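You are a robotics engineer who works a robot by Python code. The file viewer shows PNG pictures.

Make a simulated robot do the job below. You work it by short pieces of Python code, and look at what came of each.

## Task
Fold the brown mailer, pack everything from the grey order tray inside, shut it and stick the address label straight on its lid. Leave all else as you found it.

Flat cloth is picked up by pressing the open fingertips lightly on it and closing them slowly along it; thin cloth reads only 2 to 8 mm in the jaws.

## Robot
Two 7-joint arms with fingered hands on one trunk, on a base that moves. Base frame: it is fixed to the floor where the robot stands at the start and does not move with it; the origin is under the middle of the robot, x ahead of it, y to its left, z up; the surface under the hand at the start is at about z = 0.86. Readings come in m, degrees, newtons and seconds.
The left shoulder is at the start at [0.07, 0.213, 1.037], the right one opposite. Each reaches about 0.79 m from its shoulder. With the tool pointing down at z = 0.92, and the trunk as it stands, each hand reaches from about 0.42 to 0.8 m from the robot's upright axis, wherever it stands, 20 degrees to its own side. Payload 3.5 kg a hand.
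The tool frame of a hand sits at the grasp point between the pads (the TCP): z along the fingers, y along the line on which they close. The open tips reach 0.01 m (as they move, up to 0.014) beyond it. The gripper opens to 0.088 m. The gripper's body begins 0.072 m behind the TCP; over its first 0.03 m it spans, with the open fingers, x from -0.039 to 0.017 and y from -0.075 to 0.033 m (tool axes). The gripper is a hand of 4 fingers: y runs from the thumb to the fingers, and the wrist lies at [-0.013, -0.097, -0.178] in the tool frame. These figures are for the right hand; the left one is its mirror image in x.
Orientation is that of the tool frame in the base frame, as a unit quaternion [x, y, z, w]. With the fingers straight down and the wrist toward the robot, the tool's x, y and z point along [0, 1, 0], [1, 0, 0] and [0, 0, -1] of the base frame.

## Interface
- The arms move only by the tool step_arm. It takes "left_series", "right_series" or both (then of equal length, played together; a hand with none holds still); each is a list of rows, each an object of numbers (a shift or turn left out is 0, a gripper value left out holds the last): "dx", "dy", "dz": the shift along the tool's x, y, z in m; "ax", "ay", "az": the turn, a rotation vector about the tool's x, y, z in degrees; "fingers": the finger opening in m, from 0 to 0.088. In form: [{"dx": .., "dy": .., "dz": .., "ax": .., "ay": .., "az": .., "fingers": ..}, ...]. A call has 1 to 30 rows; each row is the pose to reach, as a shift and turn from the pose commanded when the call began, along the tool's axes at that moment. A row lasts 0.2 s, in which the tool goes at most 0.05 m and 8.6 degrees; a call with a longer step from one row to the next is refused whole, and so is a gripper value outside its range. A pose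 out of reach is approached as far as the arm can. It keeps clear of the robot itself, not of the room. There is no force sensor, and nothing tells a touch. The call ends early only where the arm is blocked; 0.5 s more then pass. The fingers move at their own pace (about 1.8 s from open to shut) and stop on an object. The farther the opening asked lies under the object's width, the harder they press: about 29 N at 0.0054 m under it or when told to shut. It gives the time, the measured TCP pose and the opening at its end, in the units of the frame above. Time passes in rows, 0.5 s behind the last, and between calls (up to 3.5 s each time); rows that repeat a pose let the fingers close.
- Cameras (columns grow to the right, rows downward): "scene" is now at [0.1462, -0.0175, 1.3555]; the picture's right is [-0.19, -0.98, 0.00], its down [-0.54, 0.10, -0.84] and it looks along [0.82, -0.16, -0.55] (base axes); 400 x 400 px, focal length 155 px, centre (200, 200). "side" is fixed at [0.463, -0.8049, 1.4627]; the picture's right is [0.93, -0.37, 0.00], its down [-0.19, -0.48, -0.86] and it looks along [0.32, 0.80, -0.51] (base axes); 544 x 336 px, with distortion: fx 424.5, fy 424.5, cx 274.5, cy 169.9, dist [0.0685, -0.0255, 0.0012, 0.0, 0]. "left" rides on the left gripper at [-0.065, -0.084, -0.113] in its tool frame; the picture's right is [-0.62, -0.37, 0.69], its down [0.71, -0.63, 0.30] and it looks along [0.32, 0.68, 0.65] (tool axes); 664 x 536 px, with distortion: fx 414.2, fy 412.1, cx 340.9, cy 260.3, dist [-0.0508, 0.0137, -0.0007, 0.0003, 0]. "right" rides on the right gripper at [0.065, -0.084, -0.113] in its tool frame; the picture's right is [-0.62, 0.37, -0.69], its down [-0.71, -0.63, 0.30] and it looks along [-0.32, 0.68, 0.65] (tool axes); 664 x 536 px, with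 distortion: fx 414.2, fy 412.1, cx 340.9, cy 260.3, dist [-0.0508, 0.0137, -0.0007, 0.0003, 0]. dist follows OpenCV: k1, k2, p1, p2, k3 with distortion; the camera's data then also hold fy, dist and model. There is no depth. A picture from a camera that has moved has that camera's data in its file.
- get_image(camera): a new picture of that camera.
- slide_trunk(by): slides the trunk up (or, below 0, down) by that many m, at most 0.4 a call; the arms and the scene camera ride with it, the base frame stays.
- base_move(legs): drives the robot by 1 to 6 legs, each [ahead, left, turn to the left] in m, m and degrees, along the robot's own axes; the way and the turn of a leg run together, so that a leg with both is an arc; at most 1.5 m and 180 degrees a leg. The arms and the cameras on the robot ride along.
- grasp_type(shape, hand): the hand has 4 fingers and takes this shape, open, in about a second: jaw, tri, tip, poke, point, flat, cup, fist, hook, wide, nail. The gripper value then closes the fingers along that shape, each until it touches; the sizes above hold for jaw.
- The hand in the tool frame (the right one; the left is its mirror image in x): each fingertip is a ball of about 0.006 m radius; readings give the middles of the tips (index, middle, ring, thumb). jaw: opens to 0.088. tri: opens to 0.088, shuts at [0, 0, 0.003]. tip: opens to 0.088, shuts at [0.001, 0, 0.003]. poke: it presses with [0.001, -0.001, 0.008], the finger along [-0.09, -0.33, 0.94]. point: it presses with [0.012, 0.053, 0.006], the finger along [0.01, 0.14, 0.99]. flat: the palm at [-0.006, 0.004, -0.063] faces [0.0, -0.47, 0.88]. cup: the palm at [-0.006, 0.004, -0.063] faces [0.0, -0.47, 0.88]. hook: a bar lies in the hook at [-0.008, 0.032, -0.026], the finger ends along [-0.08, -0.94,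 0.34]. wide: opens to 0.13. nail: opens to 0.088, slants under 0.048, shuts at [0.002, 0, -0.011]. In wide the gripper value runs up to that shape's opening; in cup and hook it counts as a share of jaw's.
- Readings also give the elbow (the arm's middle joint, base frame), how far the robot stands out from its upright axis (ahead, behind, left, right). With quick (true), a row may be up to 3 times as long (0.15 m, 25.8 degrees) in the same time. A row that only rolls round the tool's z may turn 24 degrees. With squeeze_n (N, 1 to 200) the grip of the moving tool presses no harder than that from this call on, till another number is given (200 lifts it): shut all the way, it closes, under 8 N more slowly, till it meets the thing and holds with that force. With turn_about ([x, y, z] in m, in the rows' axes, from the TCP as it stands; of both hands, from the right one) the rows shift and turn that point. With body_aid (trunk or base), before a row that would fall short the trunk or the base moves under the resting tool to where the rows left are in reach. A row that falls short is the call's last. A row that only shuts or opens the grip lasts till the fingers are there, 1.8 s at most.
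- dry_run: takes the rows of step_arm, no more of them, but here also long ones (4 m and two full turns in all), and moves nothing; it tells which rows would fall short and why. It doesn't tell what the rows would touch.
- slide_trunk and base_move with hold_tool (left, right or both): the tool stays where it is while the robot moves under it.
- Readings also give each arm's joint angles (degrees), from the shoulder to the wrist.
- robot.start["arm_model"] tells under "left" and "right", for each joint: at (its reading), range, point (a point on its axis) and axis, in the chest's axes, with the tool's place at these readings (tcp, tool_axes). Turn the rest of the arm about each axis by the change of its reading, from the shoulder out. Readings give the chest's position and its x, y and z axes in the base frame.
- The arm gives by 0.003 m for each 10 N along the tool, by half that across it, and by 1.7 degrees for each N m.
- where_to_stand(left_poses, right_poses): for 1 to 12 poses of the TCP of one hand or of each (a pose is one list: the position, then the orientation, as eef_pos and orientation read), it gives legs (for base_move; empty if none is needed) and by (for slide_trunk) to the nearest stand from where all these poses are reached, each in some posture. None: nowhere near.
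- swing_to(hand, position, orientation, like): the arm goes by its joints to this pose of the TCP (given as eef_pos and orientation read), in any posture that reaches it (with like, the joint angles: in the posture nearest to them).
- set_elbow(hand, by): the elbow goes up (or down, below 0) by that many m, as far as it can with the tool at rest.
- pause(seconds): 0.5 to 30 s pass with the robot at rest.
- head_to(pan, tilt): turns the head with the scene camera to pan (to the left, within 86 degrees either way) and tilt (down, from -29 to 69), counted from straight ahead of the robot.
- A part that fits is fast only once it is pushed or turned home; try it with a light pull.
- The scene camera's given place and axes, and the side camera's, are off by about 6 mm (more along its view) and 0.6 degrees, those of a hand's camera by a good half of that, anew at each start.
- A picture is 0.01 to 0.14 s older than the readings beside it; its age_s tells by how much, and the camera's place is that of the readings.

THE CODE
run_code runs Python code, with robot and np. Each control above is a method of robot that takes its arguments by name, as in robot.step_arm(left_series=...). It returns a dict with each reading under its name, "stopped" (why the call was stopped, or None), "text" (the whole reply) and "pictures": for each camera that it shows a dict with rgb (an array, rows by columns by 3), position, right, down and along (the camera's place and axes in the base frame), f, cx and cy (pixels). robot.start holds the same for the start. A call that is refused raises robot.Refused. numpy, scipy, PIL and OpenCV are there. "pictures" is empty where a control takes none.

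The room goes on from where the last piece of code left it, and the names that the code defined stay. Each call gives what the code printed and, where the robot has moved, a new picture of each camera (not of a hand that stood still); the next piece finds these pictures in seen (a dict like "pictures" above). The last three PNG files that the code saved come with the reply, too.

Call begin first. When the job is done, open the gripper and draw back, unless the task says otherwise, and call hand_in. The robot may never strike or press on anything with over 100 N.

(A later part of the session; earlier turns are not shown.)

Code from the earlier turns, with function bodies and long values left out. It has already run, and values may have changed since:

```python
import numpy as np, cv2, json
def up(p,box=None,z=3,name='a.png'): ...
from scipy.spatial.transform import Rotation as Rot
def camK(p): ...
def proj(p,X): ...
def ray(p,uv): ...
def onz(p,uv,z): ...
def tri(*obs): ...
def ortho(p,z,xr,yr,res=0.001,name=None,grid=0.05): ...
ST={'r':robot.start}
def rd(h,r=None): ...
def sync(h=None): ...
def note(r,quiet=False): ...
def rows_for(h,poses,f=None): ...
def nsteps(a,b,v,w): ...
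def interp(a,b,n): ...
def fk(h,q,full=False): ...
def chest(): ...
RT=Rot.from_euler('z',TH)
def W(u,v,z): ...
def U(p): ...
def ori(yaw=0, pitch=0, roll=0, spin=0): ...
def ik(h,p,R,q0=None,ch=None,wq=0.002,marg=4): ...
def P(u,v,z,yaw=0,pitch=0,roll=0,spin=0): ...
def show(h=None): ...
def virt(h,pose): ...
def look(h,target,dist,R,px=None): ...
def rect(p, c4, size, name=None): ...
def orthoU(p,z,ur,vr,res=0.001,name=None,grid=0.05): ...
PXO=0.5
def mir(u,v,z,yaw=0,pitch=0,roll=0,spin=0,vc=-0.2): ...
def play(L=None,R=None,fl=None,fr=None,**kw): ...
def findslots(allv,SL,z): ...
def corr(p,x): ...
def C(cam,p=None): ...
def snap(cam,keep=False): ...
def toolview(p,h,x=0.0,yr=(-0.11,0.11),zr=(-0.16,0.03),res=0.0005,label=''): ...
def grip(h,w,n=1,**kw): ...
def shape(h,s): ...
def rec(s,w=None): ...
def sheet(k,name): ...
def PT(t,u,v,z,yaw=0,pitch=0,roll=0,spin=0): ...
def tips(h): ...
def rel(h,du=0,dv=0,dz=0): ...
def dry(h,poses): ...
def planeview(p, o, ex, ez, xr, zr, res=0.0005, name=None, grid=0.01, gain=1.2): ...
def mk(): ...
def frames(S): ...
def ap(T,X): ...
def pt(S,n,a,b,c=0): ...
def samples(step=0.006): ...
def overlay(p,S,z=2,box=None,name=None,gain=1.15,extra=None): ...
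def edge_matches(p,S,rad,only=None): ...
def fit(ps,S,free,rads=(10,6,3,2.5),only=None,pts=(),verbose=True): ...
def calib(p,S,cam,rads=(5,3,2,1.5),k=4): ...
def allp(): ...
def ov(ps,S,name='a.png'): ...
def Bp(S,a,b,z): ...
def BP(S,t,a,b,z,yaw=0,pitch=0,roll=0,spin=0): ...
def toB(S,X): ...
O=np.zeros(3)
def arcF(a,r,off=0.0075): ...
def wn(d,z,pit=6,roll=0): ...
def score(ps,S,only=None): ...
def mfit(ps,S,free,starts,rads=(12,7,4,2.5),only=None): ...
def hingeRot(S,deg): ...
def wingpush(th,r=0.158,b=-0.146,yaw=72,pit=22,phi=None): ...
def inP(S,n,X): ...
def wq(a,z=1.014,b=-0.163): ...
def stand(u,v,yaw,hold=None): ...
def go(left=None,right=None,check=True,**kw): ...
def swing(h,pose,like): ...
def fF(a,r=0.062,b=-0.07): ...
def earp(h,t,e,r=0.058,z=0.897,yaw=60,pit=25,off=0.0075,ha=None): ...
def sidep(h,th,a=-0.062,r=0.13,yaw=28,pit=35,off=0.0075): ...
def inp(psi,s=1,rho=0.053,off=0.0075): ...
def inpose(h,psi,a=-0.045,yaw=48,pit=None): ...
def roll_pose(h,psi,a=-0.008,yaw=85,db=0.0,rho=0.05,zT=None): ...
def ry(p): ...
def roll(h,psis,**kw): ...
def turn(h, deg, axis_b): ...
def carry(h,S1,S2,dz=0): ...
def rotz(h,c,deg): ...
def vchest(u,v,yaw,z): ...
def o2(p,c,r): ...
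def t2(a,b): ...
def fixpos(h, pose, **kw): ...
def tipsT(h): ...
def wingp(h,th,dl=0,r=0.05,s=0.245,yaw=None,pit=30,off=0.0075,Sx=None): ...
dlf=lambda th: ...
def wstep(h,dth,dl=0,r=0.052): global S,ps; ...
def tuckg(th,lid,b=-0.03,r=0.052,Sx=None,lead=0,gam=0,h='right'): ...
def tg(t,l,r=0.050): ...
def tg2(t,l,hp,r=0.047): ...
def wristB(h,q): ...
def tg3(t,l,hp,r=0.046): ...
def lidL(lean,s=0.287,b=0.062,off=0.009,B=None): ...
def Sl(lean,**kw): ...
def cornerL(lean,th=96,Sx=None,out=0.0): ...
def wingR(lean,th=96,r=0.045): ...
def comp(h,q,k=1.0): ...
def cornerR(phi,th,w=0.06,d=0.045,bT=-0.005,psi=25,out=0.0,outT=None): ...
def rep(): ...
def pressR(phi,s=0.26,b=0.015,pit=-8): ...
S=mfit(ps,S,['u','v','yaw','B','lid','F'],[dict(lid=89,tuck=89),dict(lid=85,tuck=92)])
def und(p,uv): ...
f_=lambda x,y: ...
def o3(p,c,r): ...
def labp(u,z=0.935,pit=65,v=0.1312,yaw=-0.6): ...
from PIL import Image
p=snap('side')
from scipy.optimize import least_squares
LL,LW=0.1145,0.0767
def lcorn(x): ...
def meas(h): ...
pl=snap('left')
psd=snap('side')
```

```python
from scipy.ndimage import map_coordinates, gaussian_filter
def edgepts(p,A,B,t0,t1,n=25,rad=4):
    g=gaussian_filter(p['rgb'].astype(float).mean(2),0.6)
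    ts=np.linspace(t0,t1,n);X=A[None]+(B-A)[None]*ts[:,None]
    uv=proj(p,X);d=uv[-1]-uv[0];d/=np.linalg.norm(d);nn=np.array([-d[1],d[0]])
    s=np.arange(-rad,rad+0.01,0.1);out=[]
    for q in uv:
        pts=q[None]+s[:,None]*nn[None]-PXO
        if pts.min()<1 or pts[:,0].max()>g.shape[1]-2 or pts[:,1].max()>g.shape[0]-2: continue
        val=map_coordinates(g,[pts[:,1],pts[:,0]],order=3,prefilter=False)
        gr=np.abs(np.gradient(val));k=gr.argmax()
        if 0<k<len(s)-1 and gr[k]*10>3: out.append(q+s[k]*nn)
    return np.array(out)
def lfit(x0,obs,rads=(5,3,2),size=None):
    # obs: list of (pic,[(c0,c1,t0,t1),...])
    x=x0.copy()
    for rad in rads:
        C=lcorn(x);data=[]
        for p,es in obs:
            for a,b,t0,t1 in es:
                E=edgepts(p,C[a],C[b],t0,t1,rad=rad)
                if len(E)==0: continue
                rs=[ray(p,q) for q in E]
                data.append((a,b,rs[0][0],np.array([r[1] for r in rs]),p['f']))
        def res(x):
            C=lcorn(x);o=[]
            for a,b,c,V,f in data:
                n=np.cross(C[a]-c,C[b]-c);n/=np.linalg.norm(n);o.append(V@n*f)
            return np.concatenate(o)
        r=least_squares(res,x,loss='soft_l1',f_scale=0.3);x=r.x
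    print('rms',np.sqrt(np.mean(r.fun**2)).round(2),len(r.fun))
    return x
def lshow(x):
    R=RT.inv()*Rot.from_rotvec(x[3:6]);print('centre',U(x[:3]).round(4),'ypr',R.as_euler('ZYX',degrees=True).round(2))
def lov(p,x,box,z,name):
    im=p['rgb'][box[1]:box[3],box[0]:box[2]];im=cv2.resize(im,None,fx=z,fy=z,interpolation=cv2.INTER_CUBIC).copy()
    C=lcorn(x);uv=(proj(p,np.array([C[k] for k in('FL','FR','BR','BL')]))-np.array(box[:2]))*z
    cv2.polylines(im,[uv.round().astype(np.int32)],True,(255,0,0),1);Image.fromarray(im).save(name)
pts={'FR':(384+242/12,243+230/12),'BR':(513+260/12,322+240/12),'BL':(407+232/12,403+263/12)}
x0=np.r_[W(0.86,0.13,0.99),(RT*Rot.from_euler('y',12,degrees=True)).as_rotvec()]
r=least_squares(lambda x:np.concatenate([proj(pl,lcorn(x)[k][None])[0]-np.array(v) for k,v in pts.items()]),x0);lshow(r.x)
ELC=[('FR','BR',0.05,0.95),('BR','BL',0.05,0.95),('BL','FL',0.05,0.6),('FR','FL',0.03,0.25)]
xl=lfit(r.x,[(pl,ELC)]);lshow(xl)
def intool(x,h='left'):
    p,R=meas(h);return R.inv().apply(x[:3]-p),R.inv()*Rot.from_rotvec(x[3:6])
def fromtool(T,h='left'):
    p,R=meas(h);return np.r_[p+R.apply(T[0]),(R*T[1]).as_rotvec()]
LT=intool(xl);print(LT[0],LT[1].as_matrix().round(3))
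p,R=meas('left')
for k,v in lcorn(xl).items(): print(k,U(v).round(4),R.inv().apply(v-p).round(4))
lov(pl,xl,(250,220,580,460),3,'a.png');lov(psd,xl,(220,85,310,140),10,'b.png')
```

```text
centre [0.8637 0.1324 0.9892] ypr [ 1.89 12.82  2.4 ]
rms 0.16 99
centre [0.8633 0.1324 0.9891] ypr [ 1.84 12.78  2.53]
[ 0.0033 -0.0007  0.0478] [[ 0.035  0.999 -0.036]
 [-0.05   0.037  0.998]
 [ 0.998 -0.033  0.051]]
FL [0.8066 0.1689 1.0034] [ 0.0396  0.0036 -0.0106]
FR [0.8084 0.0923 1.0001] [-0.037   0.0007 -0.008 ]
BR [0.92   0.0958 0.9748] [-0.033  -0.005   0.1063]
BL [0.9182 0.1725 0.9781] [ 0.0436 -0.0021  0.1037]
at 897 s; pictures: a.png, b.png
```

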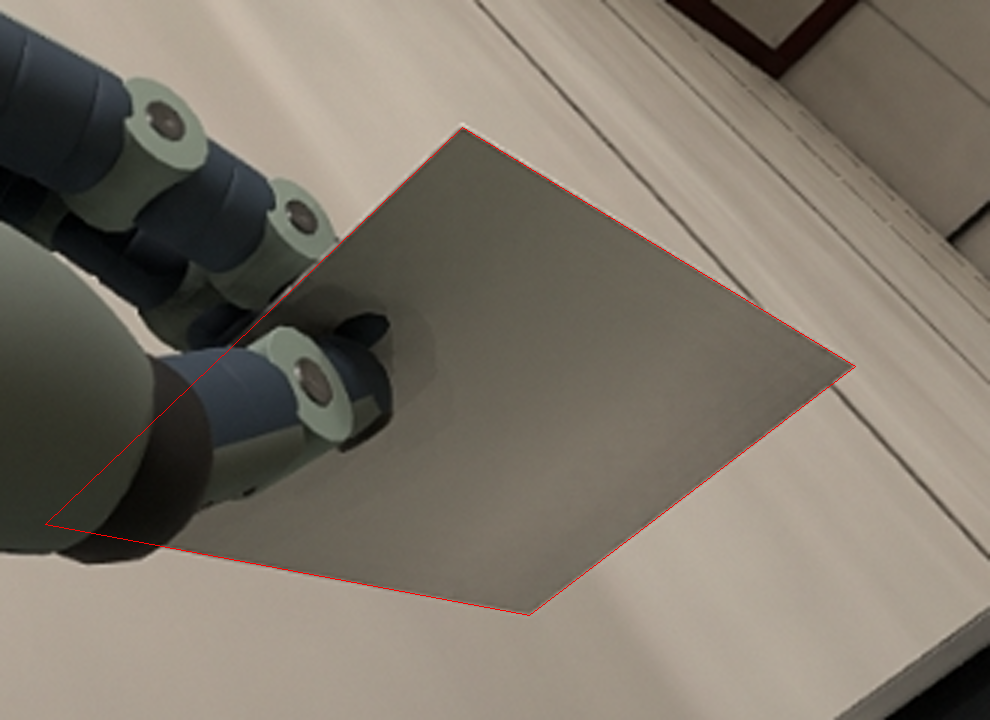

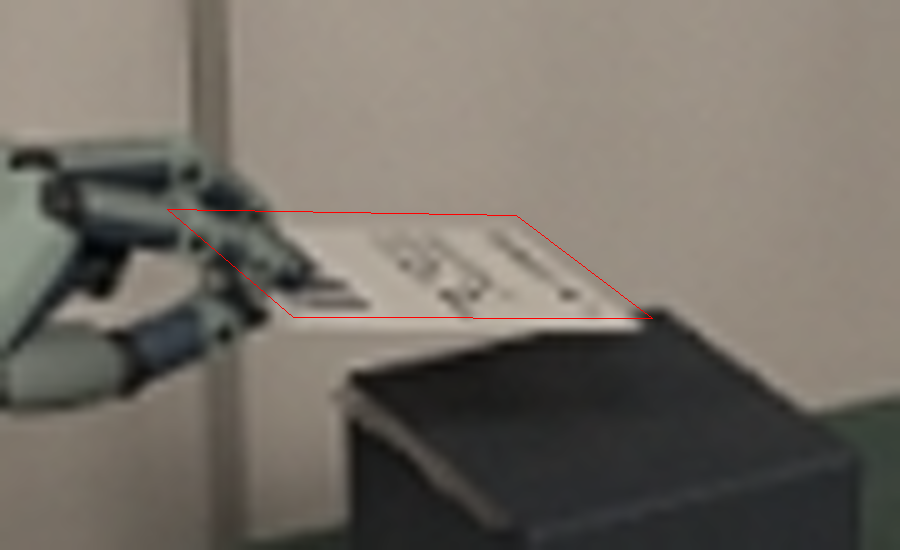

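```python
def best(h,pose,ch,q0s):
    o=[ik(h,*pose,q0=q,ch=ch) for q in q0s];o.sort(key=lambda r:(round(r[1]*300+r[2]/3)))
    return o[0]
qL=ST['r']['left_joint angles'];qR=ST['r']['right_joint angles']
for st in [(0.0,-0.45,0,1.11),(-0.03,-0.45,0,1.11),(-0.03,-0.40,0,1.11),(-0.03,-0.40,0,1.2),(0.0,-0.40,0,1.2),(0.0,-0.45,0,1.2),(0.0,-0.35,-5,1.15)]:
    ch=vchest(*st);print(st)
    for nm,h,pose in [('L60','left',BP(S,O,-0.047,-0.022,0.95,-1,60)),('L75','left',BP(S,O,-0.047,-0.022,0.97,-1,75)),('Lback','left',BP(S,O,-0.09,-0.022,0.95,-1,60)),('R','right',BP(S,O,0.035,-0.02,0.942,60,20)),('R80','right',BP(S,O,0.035,-0.02,0.942,80,30))]:
        q,e,a,el=best(h,pose,ch,[qL if h=='left' else qR]);print('  ',nm,q.round(),round(e,4),round(a,1),el.round(2))
```

```text
(0.0, -0.45, 0, 1.11)
   L60 [  46.   38.   92.  121.  -80.   39. -168.] 0.0043 2.1 [ 0.25 -0.08  0.94]
   L75 [  39.   35.   96.  115.  -80.   19. -168.] 0.0024 1.2 [ 0.24 -0.09  0.91]
   Lback [  41.   44.   90.  129.  -80.   33. -168.] 0.0128 6.3 [ 0.23 -0.06  0.93]
   R [ 98.   6.  74.  62.  21. -12. -81.] 0.0 0.0 [ 0.37 -0.67  1.14]
   R80 [ 90.   3.  75.  43.  11. -41. -95.] 0.0001 0.0 [ 0.37 -0.65  1.1 ]
(-0.03, -0.45, 0, 1.11)
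   L60 [  52.   36.   88.  114.  -80.   43. -164.] 0.0001 0.1 [ 0.24 -0.09  0.95]
   L75 [  44.   33.   94.  108.  -80.   23. -163.] 0.0001 0.0 [ 0.23 -0.1   0.92]
   Lback [  45.   40.   91.  124.  -80.   37. -168.] 0.007 3.4 [ 0.21 -0.07  0.94]
   R [ 97.   0.  71.  47.  20. -21. -82.] 0.0001 0.0 [ 0.34 -0.64  1.14]
   R80 [ 90.   0.  71.  35.   5. -44. -91.] 0.01 2.5 [ 0.34 -0.64  1.1 ]
(-0.03, -0.4, 0, 1.11)
   L60 [  50.   27.   91.  110.  -80.   42. -168.] 0.0036 1.6 [ 0.25 -0.08  0.93]
   L75 [  43.   24.   95.  104.  -80.   22. -168.] 0.0016 0.7 [ 0.24 -0.09  0.91]
   Lback [  46.   32.   90.  119.  -80.   38. -168.] 0.0135 6.4 [ 0.23 -0.06  0.93]
   R [ 97.   9.  72.  56.  20. -20. -84.] 0.0 0.0 [ 0.34 -0.64  1.14]
   R80 [ 89.   2.  72.  29.   8. -54. -95.] 0.0002 0.1 [ 0.34 -0.6   1.1 ]
(-0.03, -0.4, 0, 1.2)
   L60 [  42.   23.   87.   95.  -80.   33. -158.] 0.0001 0.0 [ 0.23 -0.1   0.99]
   L75 [  35.   20.   95.   87.  -80.   12. -157.] 0.0001 0.0 [ 0.21 -0.12  0.97]
   Lback [  31.   25.   95.  105.  -80.   25. -168.] 0.0021 1.0 [ 0.19 -0.09  0.96]
   R [ 87.   7.  70.  50.  14. -19. -90.] 0.0001 0.0 [ 0.34 -0.62  1.17]
   R80 [ 79.   0.  69.  24.   1. -51. -97.] 0.0072 1.8 [ 0.33 -0.59  1.13]
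(0.0, -0.4, 0, 1.2)
   L60 [  34.   24.   94.  102.  -80.   27. -167.] 0.0001 0.0 [ 0.23 -0.1   0.97]
   L75 [  29.   21.   98.   94.  -80.    7. -163.] 0.0001 0.0 [ 0.21 -0.11  0.95]
   Lback [  27.   27.   94.  109.  -80.   20. -168.] 0.0081 3.8 [ 0.2  -0.08  0.96]
   R [ 88.  13.  71.  64.  14. -11. -89.] 0.0 0.0 [ 0.37 -0.65  1.18]
   R80 [  81.    7.   74.   40.    7.  -44. -103.] 0.0001 0.0 [ 0.36 -0.62  1.14]
(0.0, -0.45, 0, 1.2)
   L60 [  36.   34.   90.  107.  -80.   28. -160.] 0.0001 0.0 [ 0.23 -0.1   0.99]
   L75 [  30.   30.   97.   98.  -80.    8. -158.] 0.0001 0.0 [ 0.21 -0.12  0.97]
   Lback [  26.   35.   96.  115.  -80.   21. -168.] 0.0021 1.0 [ 0.19 -0.09  0.97]
   R [ 87.   4.  71.  56.  14. -10. -87.] 0.0 0.0 [ 0.37 -0.66  1.18]
   R80 [  80.    0.   73.   35.    5.  -41. -100.] 0.0038 0.9 [ 0.36 -0.64  1.14]
(0.0, -0.35, -5, 1.15)
   L60 [  37.   26.   95.  108.  -80.   30. -168.] 0.0146 6.6 [ 0.27 -0.06  0.93]
   L75 [  31.   21.  101.  100.  -80.    9. -168.] 0.0104 4.8 [ 0.25 -0.08  0.91]
   Lback [  31.   29.   95.  115.  -80.   23. -168.] 0.0234 11.1 [ 0.24 -0.04  0.92]
   R [ 94.  13.  72.  64.  18. -17. -89.] 0.0 0.0 [ 0.34 -0.64  1.16]
   R80 [  86.    7.   73.   40.    9.  -50. -101.] 0.0001 0.0 [ 0.35 -0.6   1.12]
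at 897 s; pictures: none, as the robot has not moved
```

```python
for st in [(0.0,-0.5,10,1.15),(0.0,-0.5,15,1.2),(0.02,-0.55,15,1.15),(0.02,-0.55,20,1.2),(-0.02,-0.48,12,1.2),(0.0,-0.6,20,1.18)]:
    ch=vchest(*st);print(st)
    for nm,h,pose in [('L60','left',BP(S,O,-0.047,-0.022,0.95,-1,60)),('L75','left',BP(S,O,-0.047,-0.022,0.97,-1,75)),('Lback','left',BP(S,O,-0.09,-0.022,0.95,-1,60)),('R','right',BP(S,O,0.035,-0.02,0.942,60,20)),('R80','right',BP(S,O,0.035,-0.02,0.942,80,30))]:
        q,e,a,el=best(h,pose,ch,[qL if h=='left' else qR]);print('  ',nm,q.round(),round(e,4),round(a,1),el.round(2))
```

```text
(0.0, -0.5, 10, 1.15)
   L60 [  62.   33.   68.  109.  -80.   41. -147.] 0.0001 0.0 [ 0.23 -0.1   1.02]
   L75 [  49.   31.   81.  101.  -80.   19. -151.] 0.0001 0.0 [ 0.21 -0.12  0.97]
   Lback [  48.   37.   80.  119.  -80.   33. -162.] 0.0001 0.1 [ 0.19 -0.1   0.98]
   R [ 94.  14.  72.  68.  19.  -2. -80.] 0.0 0.0 [ 0.41 -0.69  1.16]
   R80 [ 87.  14.  76.  53.   9. -30. -96.] 0.0001 0.0 [ 0.4  -0.69  1.13]
(0.0, -0.5, 15, 1.2)
   L60 [  63.   23.   58.   94.  -80.   40. -135.] 0.0001 0.0 [ 0.23 -0.12  1.06]
   L75 [  48.   22.   75.   86.  -80.   16. -141.] 0.0001 0.0 [ 0.19 -0.14  1.  ]
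   Lback [  51.   29.   70.  105.  -80.   31. -150.] 0.0001 0.0 [ 0.18 -0.11  1.02]
   R [ 89.  22.  70.  72.  14.   2. -82.] 0.0 0.0 [ 0.42 -0.7   1.19]
   R80 [ 81.  21.  75.  57.   5. -27. -99.] 0.0 0.0 [ 0.42 -0.69  1.15]
(0.02, -0.55, 15, 1.15)
   L60 [  73.   35.   54.  109.  -80.   41. -136.] 0.0001 0.0 [ 0.23 -0.12  1.06]
   L75 [  55.   35.   73.  102.  -80.   19. -143.] 0.0001 0.0 [ 0.2  -0.13  0.99]
   Lback [  60.   41.   66.  119.  -80.   33. -150.] 0.0001 0.0 [ 0.18 -0.11  1.02]
   R [ 95.  15.  72.  73.  20.   5. -75.] 0.0 0.0 [ 0.44 -0.71  1.17]
   R80 [ 87.  18.  76.  62.   8. -21. -94.] 0.0 0.0 [ 0.44 -0.72  1.13]
(0.02, -0.55, 20, 1.2)
   L60 [  71.   24.   47.   95.  -80.   40. -126.] 0.0001 0.0 [ 0.22 -0.15  1.09]
   L75 [  53.   25.   68.   86.  -80.   16. -134.] 0.0001 0.0 [ 0.18 -0.16  1.02]
   Lback [  60.   32.   58.  106.  -80.   31. -141.] 0.0001 0.0 [ 0.18 -0.13  1.05]
   R [ 90.  22.  70.  77.  15.   9. -78.] 0.0 0.0 [ 0.46 -0.71  1.19]
   R80 [ 82.  25.  74.  65.   4. -18. -97.] 0.0 0.0 [ 0.45 -0.72  1.15]
(-0.02, -0.48, 12, 1.2)
   L60 [  63.   22.   59.   91.  -80.   43. -135.] 0.0001 0.0 [ 0.23 -0.12  1.06]
   L75 [  48.   20.   77.   82.  -80.   18. -141.] 0.0001 0.0 [ 0.19 -0.14  1.  ]
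   Lback [  50.   27.   73.  102.  -80.   32. -151.] 0.0001 0.0 [ 0.18 -0.11  1.02]
   R [ 88.  18.  71.  64.  14.  -5. -85.] 0.0 0.0 [ 0.39 -0.68  1.18]
   R80 [  80.   15.   76.   44.    6.  -36. -101.] 0.0001 0.0 [ 0.39 -0.66  1.14]
(0.0, -0.6, 20, 1.18)
   L60 [  86.   21.   28.   92.  -80.   48. -106.] 0.0 0.0 [ 0.22 -0.19  1.13]
   L75 [  63.   28.   59.   83.  -80.   22. -122.] 0.0001 0.0 [ 0.18 -0.19  1.04]
   Lback [  76.   33.   43.  103.  -80.   36. -124.] 0.0001 0.0 [ 0.18 -0.16  1.1 ]
   R [ 90.  11.  71.  60.  18.   3. -77.] 0.0 0.0 [ 0.43 -0.7   1.17]
   R80 [ 83.  12.  76.  47.   6. -24. -95.] 0.0001 0.0 [ 0.43 -0.71  1.14]
at 897 s; pictures: none, as the robot has not moved
```

```python
note(robot.slide_trunk(by=0.085));sync()
show('left');show('right')
stand(0.0,-0.52,-12)
show('left');show('right')
pl=snap('left');xl=lfit(fromtool(LT),[(pl,ELC)]);lshow(xl);LT=intool(xl);print(LT[0],LT[1].as_matrix().round(3));print(tipsT('left'))
```

```text
left uvz [0.8186 0.1297 1.0823] err mm [0. 0. 0.] ang [0. 0. 0.] w 0.0 tri q [ 87  58  15  45 -75  41 -56] elb [0.42 0.08 1.16]
right uvz [ 0.6006 -0.5822  1.1124] err mm [0. 0. 0.] ang [0. 0. 0.] w 0.0581 jaw q [122  51  70 100  43 -18 -79] elb [ 0.25 -0.79  1.29]
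stand [ 0.0007 -0.5277] -12.2 [0.623, 0.265, 0.652, 0.499]
left uvz [ 0.7213 -0.074   1.0841] err mm [0. 0. 0.] ang [0. 0. 0.] w 0.0 tri q [ 87  58  15  45 -75  42 -56] elb [ 0.33 -0.12  1.16]
right uvz [ 0.5014 -0.7864  1.1126] err mm [0. 0. 0.] ang [0. 0. 0.] w 0.0581 jaw q [122  51  70 100  43 -18 -79] elb [ 0.15 -1.    1.3 ]
rms 0.09 100
centre [ 0.7666 -0.0724  1.0731] ypr [-0.69 14.91  4.04]
[ 0.0021 -0.0031  0.0466] [[-0.001  0.997 -0.074]
 [-0.087  0.073  0.993]
 [ 0.996  0.007  0.087]]
[[-0.007   0.0028  0.003 ]
 [ 0.0077  0.0055  0.0025]
 [ 0.0209 -0.0037 -0.0552]
 [ 0.0004 -0.0052  0.0026]]
at 903 s; pictures: scene, right, left, side
```

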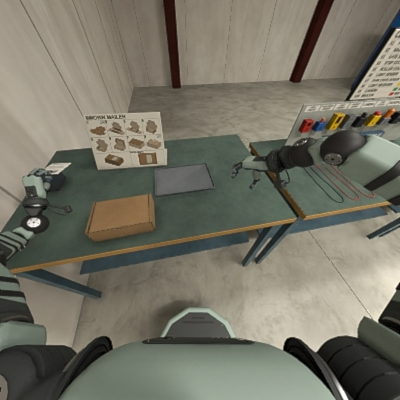

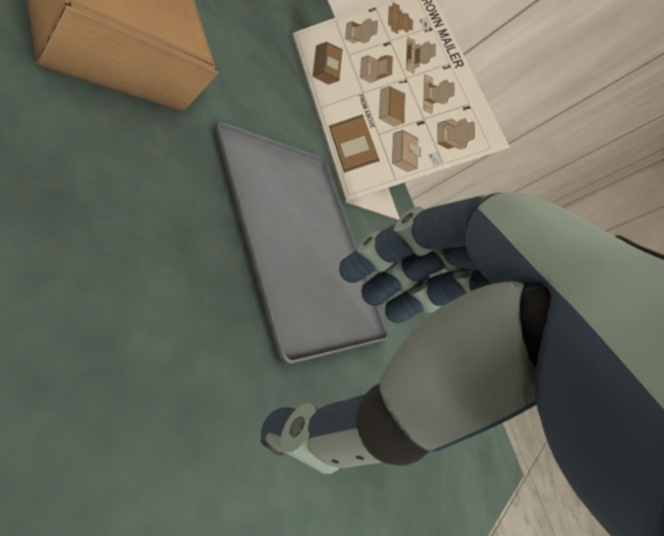

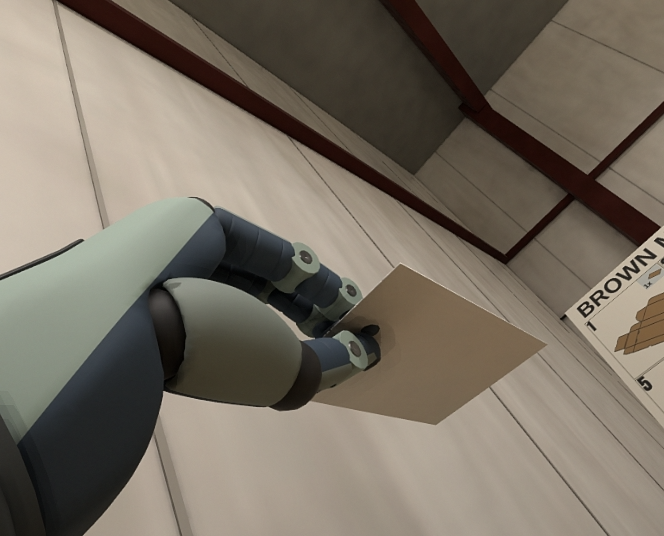

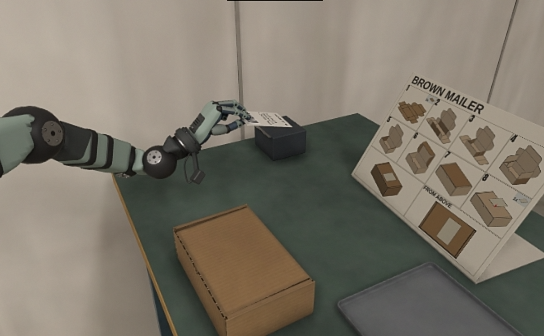

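```python
go(left=P(0.60,-0.25,1.06,-0.6,75),v=0.08,w=12)
show('left')
stand(0.0007,-0.5277,15,hold='left')
show('left');show('right')
note(robot.head_to(pan=5,tilt=40))
pl=snap('left');xl=lfit(fromtool(LT),[(pl,ELC)]);lshow(xl);LT=intool(xl);print(LT[0],LT[1].as_matrix().round(3));print(tipsT('left'))
```

```text
Traceback (most recent call last):
  File "code186", line 1, in <module>
    go(left=P(0.60,-0.25,1.06,-0.6,75),v=0.08,w=12)
    ~~^^^^^^^^^^^^^^^^^^^^^^^^^^^^^^^^^^^^^^^^^^^^^
  File "code56", line 20, in go
    r=_go(left,right,**kw)
  File "code4", line 43, in go
    return play(L or None,Rr or None,fl,fr,**kw)
  File "code15", line 11, in play
    r=note(robot.step_arm(**a,**kw))
           ~~~~~~~~~~~~~~^^^^^^^^^^
Refused: row 1 steps farther than a row can; nothing moved
at 903 s; pictures: scene, side
```

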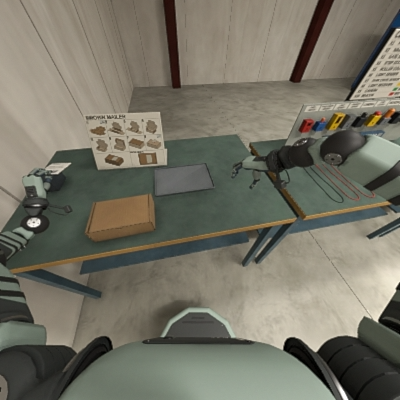

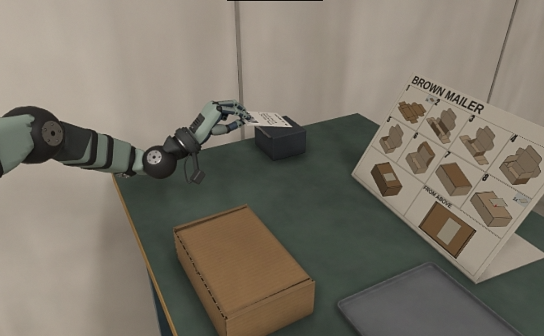

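```python
go(left=P(0.60,-0.25,1.06,-0.6,75),v=0.02,w=4)
show('left')
stand(0.0007,-0.5277,15,hold='left')
show('left');show('right')
note(robot.head_to(pan=5,tilt=40))
pl=snap('left');xl=lfit(fromtool(LT),[(pl,ELC)]);lshow(xl);LT=intool(xl);print(LT[0],LT[1].as_matrix().round(3));print(tipsT('left'))
```

```text
left uvz [ 0.6001 -0.2505  1.0599] err mm [ 0.1 -0.5 -0.1] ang [-0.2  0.  -0. ] w 0.0 tri q [  51   74   80  112  -84   22 -133] elb [ 0.25 -0.08  1.12]
stand [-0.0016 -0.5255] 14.600000000000001 [0.664, 0.265, 0.437, 0.5]
left uvz [ 0.6027 -0.2548  1.0606] err mm [0. 0. 0.] ang [0. 0. 0.] w 0.0 tri q [  61   37   84   92  -61   20 -127] elb [ 0.18 -0.09  1.07]
right uvz [ 0.5656 -0.5337  1.1135] err mm [0. 0. 0.] ang [0. 0. 0.] w 0.0581 jaw q [123  51  70 101  43 -18 -79] elb [ 0.35 -0.88  1.3 ]
rms 0.24 97
centre [ 0.6463 -0.2539  1.0441] ypr [-1.5  20.19  4.36]
[ 0.0015 -0.0047  0.0463] [[-0.012  0.996 -0.083]
 [-0.091  0.082  0.992]
 [ 0.996  0.02   0.09 ]]
[[-0.007   0.0028  0.003 ]
 [ 0.0077  0.0055  0.0025]
 [ 0.0209 -0.0037 -0.0552]
 [ 0.0004 -0.004   0.0026]]
at 913 s; pictures: scene, right, left, side
```

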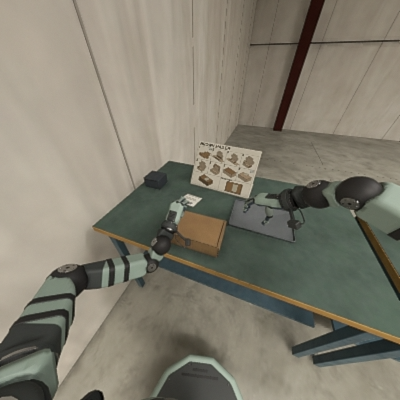

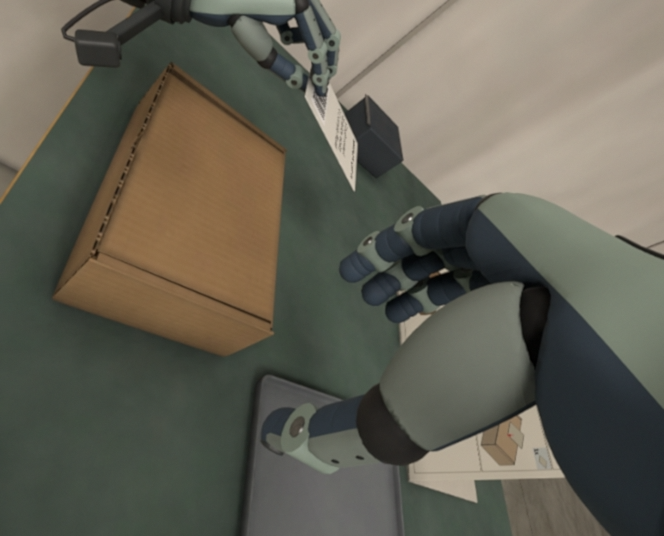

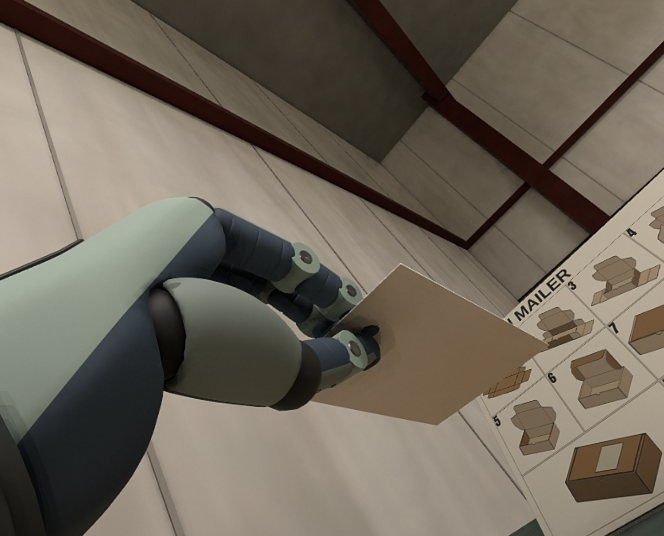

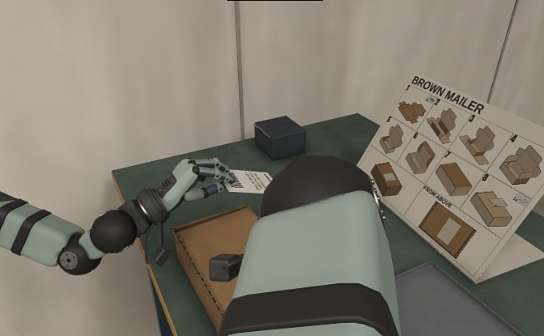

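```python
ZL=0.9362
def handfor(a,b,z,tilt,yaw=0,roll=0,ref=(LL/2,0,0)):
    # label reference point at box coords a,b,z; tilt: far end down
    Rl=RT*Rot.from_euler('ZYX',[S['yaw']+yaw,tilt,roll],degrees=True)
    c=W(*Bp(S,a,b,z))-Rl.apply(ref)
    Rh=Rl*LT[1].inv()
    return (c-Rh.apply(LT[0]),Rh)
pose=handfor(0.055,-0.0203,ZL+0.03,20)
print(U(pose[0]),wristB('left',pose))
go(left=pose,v=0.015,w=4)
show('left')
ps=allp()
up(ps[1],(0,0,460,380),2,'a.png')
```

```text
[ 0.5498 -0.328   1.0023] [-0.2395 -0.0208  0.9535]
left uvz [ 0.548  -0.3273  1.0037] err mm [-1.9  0.7  1.4] ang [ 0.2 -0.2 -0.1] w 0.0 tri q [  42   26   90   96  -74   15 -147] elb [ 0.17 -0.15  0.99]
at 915 s; pictures: scene, left, side, a.png
```

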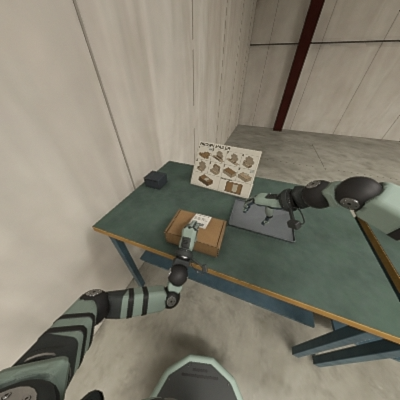

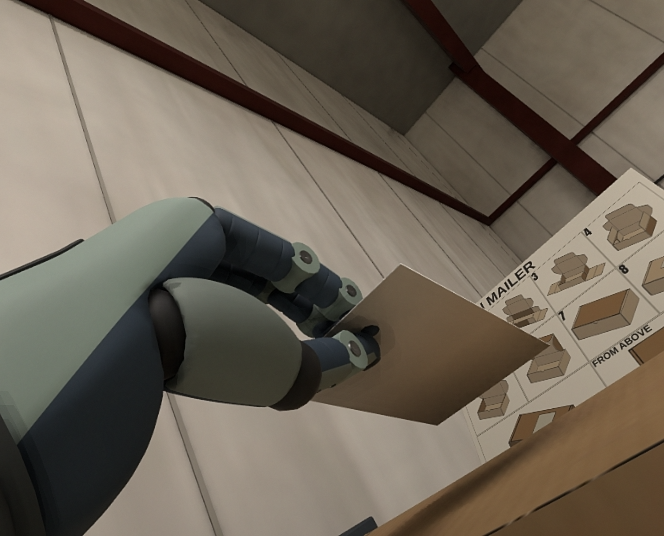

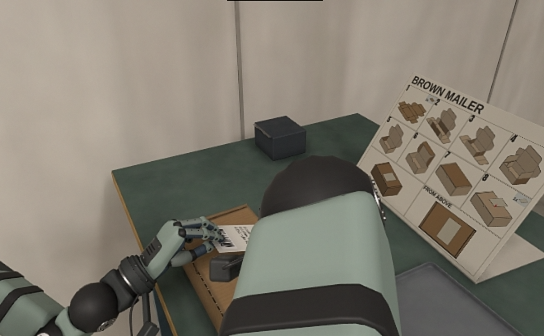

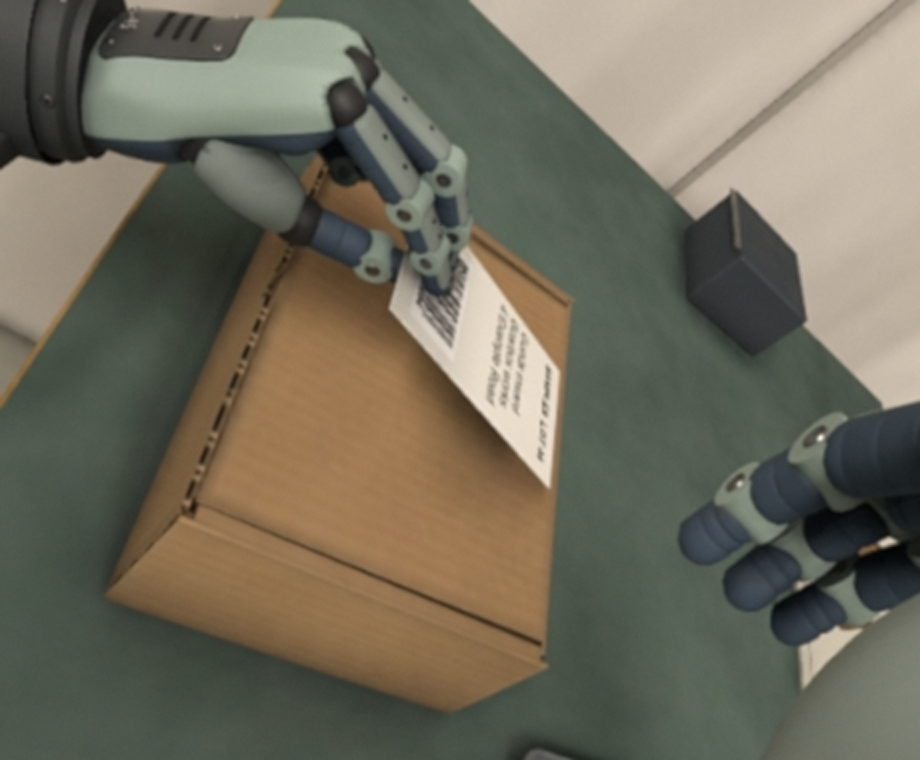

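```python
pl,pr,psd,psc=ps
S2=fit([pl,pr,psc],dict(S),['u','v','yaw'],(5,3,2))
print({k:round(float(S2[k]),4) for k in('u','v','yaw')})
S3=fit([pr],dict(S),['u','v','yaw'],(5,3,2))
print({k:round(float(S3[k]),4) for k in('u','v','yaw')})
xl=lfit(fromtool(LT),[(pl,ELC)]);lshow(xl)
ERC=[('FR','BR',0.05,0.95),('BR','BL',0.05,0.95),('BL','FL',0.05,0.8),('FR','FL',0.03,0.25)]
xr=lfit(xl,[(pr,ERC)]);lshow(xr)
xb=lfit(xl,[(pl,ELC),(pr,ERC)]);lshow(xb)
for x in (xl,xr,xb): print({k:toB(S,U(v)).round(4).tolist() for k,v in lcorn(x).items()})
# side profile on the plane b=-0.025
def profile(p,b,ar=(-0.16,0.09),zr=(0.90,1.06),res=0.00025,name='b.png'):
    A=np.arange(ar[0],ar[1],res);Z=np.arange(zr[1],zr[0],-res)
    y=np.radians(S['yaw']);aa,zz=np.meshgrid(A,Z)
    X=np.stack([S['u']+aa*np.cos(y)-b*np.sin(y),S['v']+aa*np.sin(y)+b*np.cos(y),zz],-1)@RT.as_matrix().T
    uv=(proj(p,X)-PXO).astype(np.float32);im=cv2.remap(p['rgb'],uv[...,0],uv[...,1],cv2.INTER_CUBIC);o=im.copy()
    for a in np.arange(np.ceil(ar[0]/0.02)*0.02,ar[1],0.02):
        c=int((a-ar[0])/res);cv2.line(o,(c,0),(c,im.shape[0]),(0,255,255),1)
        for q in(im,o):cv2.putText(q,'%.2f'%a,(c+2,12),0,0.4,(255,255,0),1)
    for z in np.arange(np.ceil(zr[0]/0.02)*0.02,zr[1],0.02):
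        r=int((zr[1]-z)/res);cv2.line(o,(0,r),(im.shape[1],r),(0,255,255),1)
        for q in(im,o):cv2.putText(q,'%.2f'%z,(2,r-2),0,0.4,(255,255,0),1)
    Image.fromarray(cv2.addWeighted(im,0.75,o,0.25,0)).save(name)
print(toB(S,tips('left')))
profile(pr,-0.0225)
ov([pr],S3,'a.png')
```

```text
{'u': 0.5925, 'v': -0.3072, 'yaw': 1.2} n 1155 med 0.64
{'u': 0.5925, 'v': -0.3072, 'yaw': 1.2023}
{'u': 0.5928, 'v': -0.3073, 'yaw': 1.3} n 507 med 0.56
{'u': 0.5928, 'v': -0.3073, 'yaw': 1.2782}
rms 0.16 99
centre [ 0.5929 -0.3245  0.9882] ypr [ 0.9  20.03  0.16]
rms 0.15 98
centre [ 0.5902 -0.3262  0.9866] ypr [ 0.78 19.95  0.05]
rms 0.67 196
centre [ 0.5899 -0.3258  0.9874] ypr [ 0.87 19.8   1.09]
{'FL': [-0.053, 0.0189, 1.0079], 'FR': [-0.0529, -0.0578, 1.0077], 'BR': [0.0546, -0.0577, 0.9685], 'BL': [0.0546, 0.019, 0.9687]}
{'FL': [-0.0557, 0.0173, 1.0062], 'FR': [-0.0558, -0.0594, 1.0061], 'BR': [0.0518, -0.0595, 0.9671], 'BL': [0.0519, 0.0172, 0.9671]}
{'FL': [-0.0558, 0.0177, 1.0075], 'FR': [-0.0563, -0.059, 1.0061], 'BR': [0.0514, -0.059, 0.9673], 'BL': [0.0519, 0.0177, 0.9687]}
[[-0.0403 -0.0283  1.0061]
 [-0.0407 -0.0134  1.0078]
 [-0.0993 -0.002   1.0126]
 [-0.0427 -0.0214  0.9992]]
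Traceback (most recent call last):
  File "code189", line 26, in <module>
    ov([pr],S3,'a.png')
    ~~^^^^^^^^^^^^^^^^^
  File "code28", line 13, in ov
    a=np.hstack([overlay(d['left'],S,1.0),overlay(d['right'],S,1.0)])
                         ~^^^^^^^^
KeyError: 'left'
at 915 s; pictures: b.png
```

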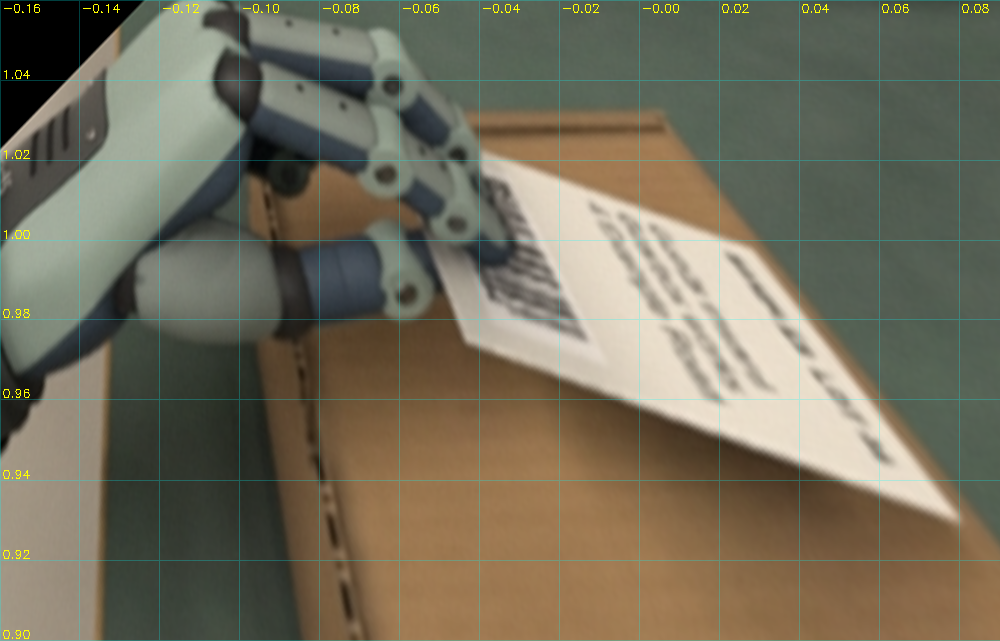

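```python
S.update({k:S3[k] for k in('u','v','yaw')})
def orthoB(p,z=ZL,ar=(-0.11,0.11),br=(-0.15,0.15),res=0.0003,name='a.png',target=True):
    A=np.arange(ar[1],ar[0],-res);B=np.arange(br[1],br[0],-res);bb,aa=np.meshgrid(B,A);y=np.radians(S['yaw'])
    X=np.stack([S['u']+aa*np.cos(y)-bb*np.sin(y),S['v']+aa*np.sin(y)+bb*np.cos(y),np.full_like(aa,z)],-1)@RT.as_matrix().T
    uv=(proj(p,X)-PXO).astype(np.float32);im=cv2.remap(p['rgb'],uv[...,0],uv[...,1],cv2.INTER_CUBIC);o=im.copy()
    px=lambda a,b:(int(round((br[1]-b)/res)),int(round((ar[1]-a)/res)))
    cv2.rectangle(o,px(0.08,0.126),px(-0.08,-0.126),(0,255,255),1);cv2.rectangle(o,px(0.08,0.114),px(-0.08,-0.114),(0,255,255),1)
    if target: cv2.rectangle(o,px(LL/2,-0.0203+LW/2),px(-LL/2,-0.0203-LW/2),(255,0,0),1)
    Image.fromarray(cv2.addWeighted(im,0.5,o,0.5,0)).save(name);return im
orthoB(pr)
print({k:toB(S,U(v)).round(4).tolist() for k,v in lcorn(xr).items()})
for yaw,pit in ((70,10),(75,0),(60,10),(80,10)):
    pose=BP(S,[0,0,0.003],0.045,-0.02,0.946,yaw,pit);print(yaw,pit,ik('right',*pose))
```

```text
{'FL': [-0.0565, 0.02, 1.0062], 'FR': [-0.0572, -0.0567, 1.0061], 'BR': [0.0504, -0.0576, 0.9671], 'BL': [0.0511, 0.0191, 0.9671]}
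70 10 (array([ 93.3978,   6.4758,  64.9601,  47.6267,  23.2472, -22.3001, -84.5163]), np.float64(6.319263072045557e-05), np.float64(0.015051371659090032), array([ 0.4141, -0.6448,  1.2009]))
75 0 (array([ 96.2671,   0.    ,  56.9888,  40.1008,  26.3458, -32.1507, -83.8916]), np.float64(0.009005994676042666), np.float64(2.7632084641922896), array([ 0.4048, -0.6147,  1.2121]))
60 10 (array([ 94.0245,   8.6309,  67.5232,  55.3922,  26.1606,  -9.2692, -77.3826]), np.float64(4.250867156456267e-05), np.float64(0.007496031160892648), array([ 0.4163, -0.6552,  1.2053]))
80 10 (array([ 92.2266,   1.7839,  58.9132,  35.8889,  18.0072, -38.0522, -88.1331]), np.float64(0.00011763234890538599), np.float64(0.03267455889917689), array([ 0.408 , -0.6228,  1.1922]))
at 915 s; pictures: a.png
```

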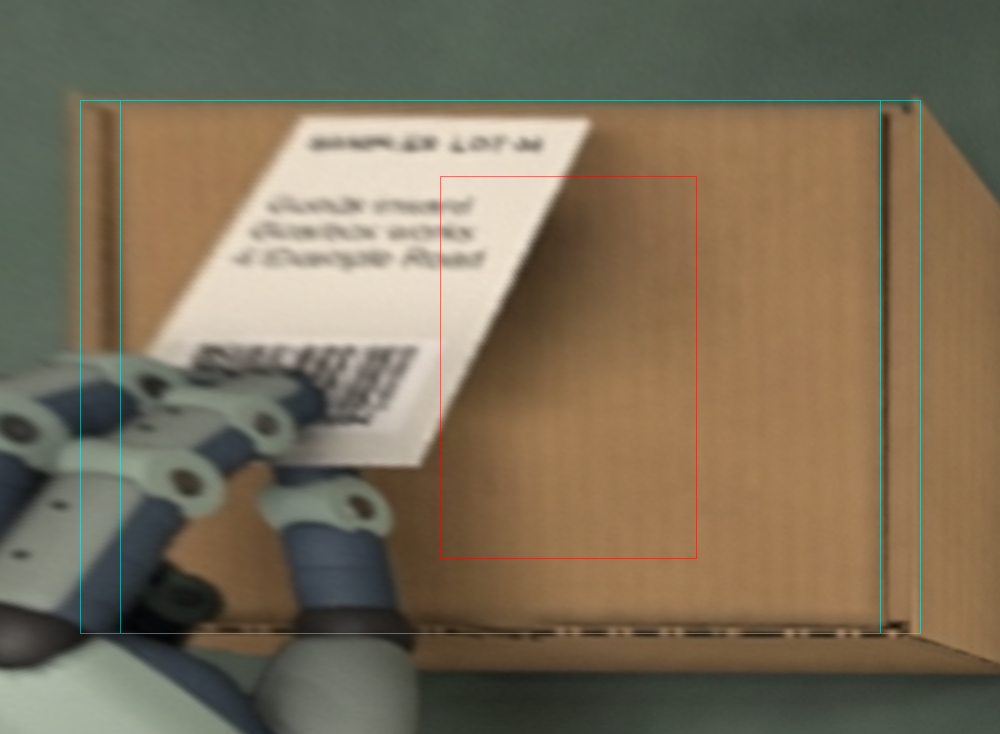

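```python
grip('right',0.004)
LT=intool(xr)
go(right=BP(S,[0,0,0.003],0.055,-0.10,1.02,62,10),v=0.015,w=4)
fixpos('left',handfor(0.0555,-0.0203,ZL+0.008,17),v=0.006,w=2)
show('left');show('right')
def lmeas(verbose=True,box=True):
    global LT,xl,xr,pl,pr,Sr
    pl=snap('left');pr=snap('right')
    xl=lfit(fromtool(LT),[(pl,ELC)],rads=(10,6,3,2));xr=lfit(xl,[(pr,ERC)],rads=(10,6,3,2))
    Sr=fit([pr],dict(S),['u','v','yaw'],(5,3,2)) if box else S
    for nm,x,s in(('L',xl,S),('R',xr,S),('Rrel',xr,Sr)):
        e=(RT.inv()*Rot.from_rotvec(x[3:6])).as_euler('ZYX',degrees=True);e[0]-=s['yaw']
        print(nm,e.round(2),{k:toB(s,U(v)).round(4).tolist() for k,v in lcorn(x).items()})
lmeas()
print(toB(S,tips('left')));print(toB(S,tips('right')))
lov(pr,xr,(0,0,664,536),1.5,'a.png')
```

```text
left uvz [ 0.5504 -0.3305  0.9757] err mm [-2.7  2.2 -0.2] ang [ 0.1 -0.  -0.2] w 0.0 tri q [  38   22   93   86  -74    6 -144] elb [ 0.16 -0.18  0.97]
right uvz [ 0.6489 -0.4048  1.0226] err mm [-0.9  1.8 -0.4] ang [ 0.1 -0.2  0.1] w 0.003 jaw q [105  23  66  69  29 -15 -78] elb [ 0.41 -0.73  1.26]
rms 0.16 58
rms 0.06 88
{'u': 0.5944, 'v': -0.3083, 'yaw': 1.0} n 319 med 0.08
L [ 1.04 16.   -2.81] {'FL': [-0.0543, 0.0167, 0.9781], 'FR': [-0.0519, -0.0598, 0.9817], 'BR': [0.0582, -0.0579, 0.9502], 'BL': [0.0557, 0.0187, 0.9465]}
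R [ 0.76 15.94 -3.53] {'FL': [-0.0557, 0.0163, 0.9727], 'FR': [-0.0534, -0.0602, 0.9772], 'BR': [0.0567, -0.0588, 0.9458], 'BL': [0.0544, 0.0178, 0.9412]}
Rrel [ 1.05 15.94 -3.53] {'FL': [-0.0574, 0.017, 0.9727], 'FR': [-0.0547, -0.0595, 0.9772], 'BR': [0.0554, -0.0575, 0.9458], 'BL': [0.0527, 0.019, 0.9412]}
[[-0.0397 -0.0283  0.979 ]
 [-0.0402 -0.0152  0.979 ]
 [-0.0983 -0.0027  0.9818]
 [-0.0424 -0.022   0.9706]]
[[ 0.0539 -0.089   1.0216]
 [ 0.065  -0.0954  1.0204]
 [ 0.0786 -0.1008  1.0243]
 [ 0.0509 -0.1061  1.0191]]
at 924 s; pictures: scene, right, left, side, a.png
```

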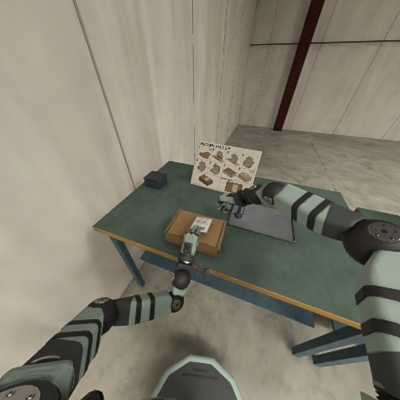

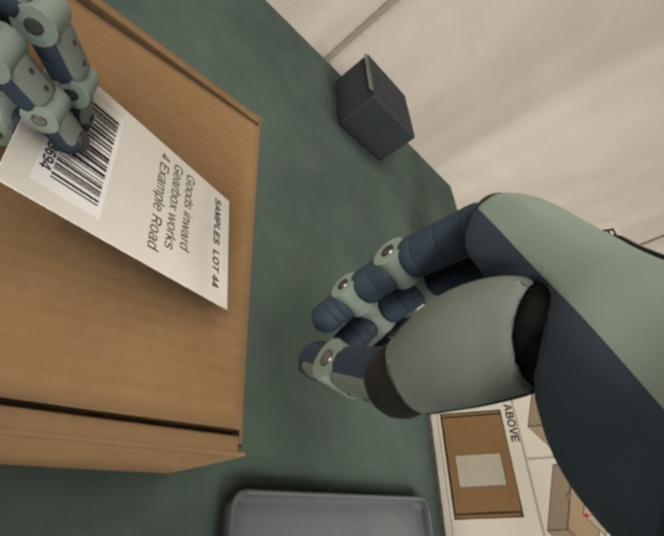

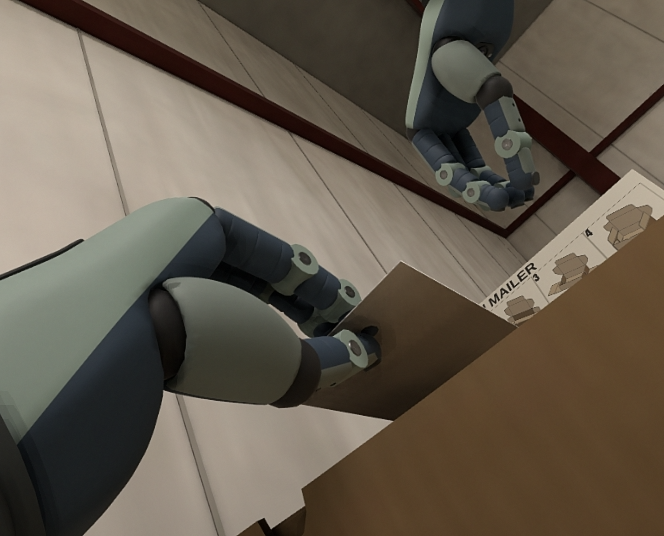

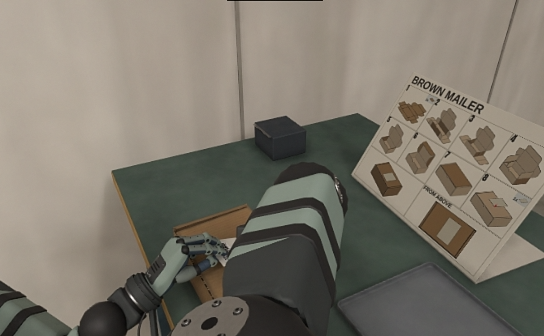

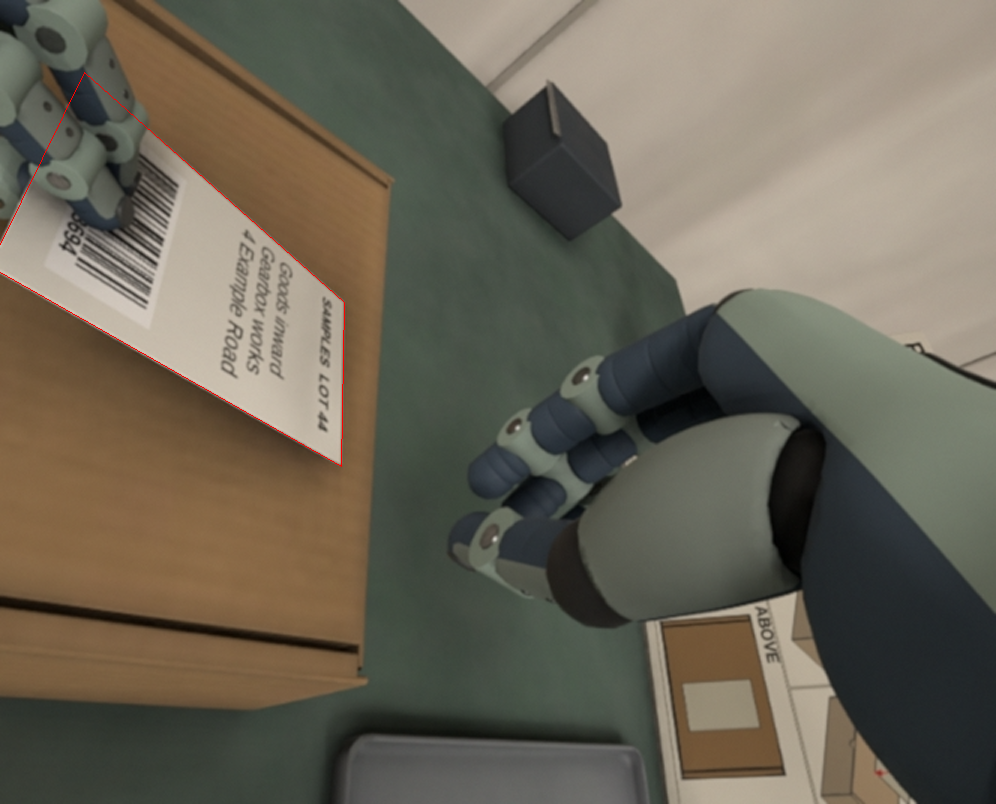

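```python
S.update({k:(S[k]+Sr[k])/2 for k in('u','v','yaw')})
LT=intool(xr)
fixpos('left',handfor(0.0565,-0.0203,ZL+0.004,17),v=0.004,w=1.5)
show('left')
lmeas()
print(toB(S,tips('left')))
lov(pr,xr,(0,50,330,400),3,'a.png')
```

```text
left uvz [ 0.5531 -0.3291  0.9733] err mm [-2.3  2.7 -0.9] ang [-0.2  0.2 -0. ] w 0.0 tri q [  39   24   92   87  -71    7 -144] elb [ 0.16 -0.17  0.98]
rms 0.13 48
rms 0.06 94
{'u': 0.5967, 'v': -0.3083, 'yaw': 0.8} n 318 med 0.18
L [ 0.17 16.94  0.23] {'FL': [-0.0497, 0.0203, 0.9761], 'FR': [-0.0496, -0.0564, 0.9758], 'BR': [0.0599, -0.0561, 0.9425], 'BL': [0.0598, 0.0206, 0.9428]}
R [-0.32 17.11 -0.22] {'FL': [-0.0499, 0.0186, 0.973], 'FR': [-0.0502, -0.0581, 0.9733], 'BR': [0.0592, -0.0587, 0.9396], 'BL': [0.0595, 0.018, 0.9393]}
Rrel [ 0.05 17.11 -0.22] {'FL': [-0.0531, 0.0188, 0.973], 'FR': [-0.053, -0.0579, 0.9733], 'BR': [0.0565, -0.0578, 0.9396], 'BL': [0.0563, 0.0189, 0.9393]}
[[-0.0379 -0.0269  0.9762]
 [-0.0379 -0.0137  0.9769]
 [-0.0956  0.0004  0.9818]
 [-0.0406 -0.02    0.9682]]
at 925 s; pictures: scene, left, side, a.png
```

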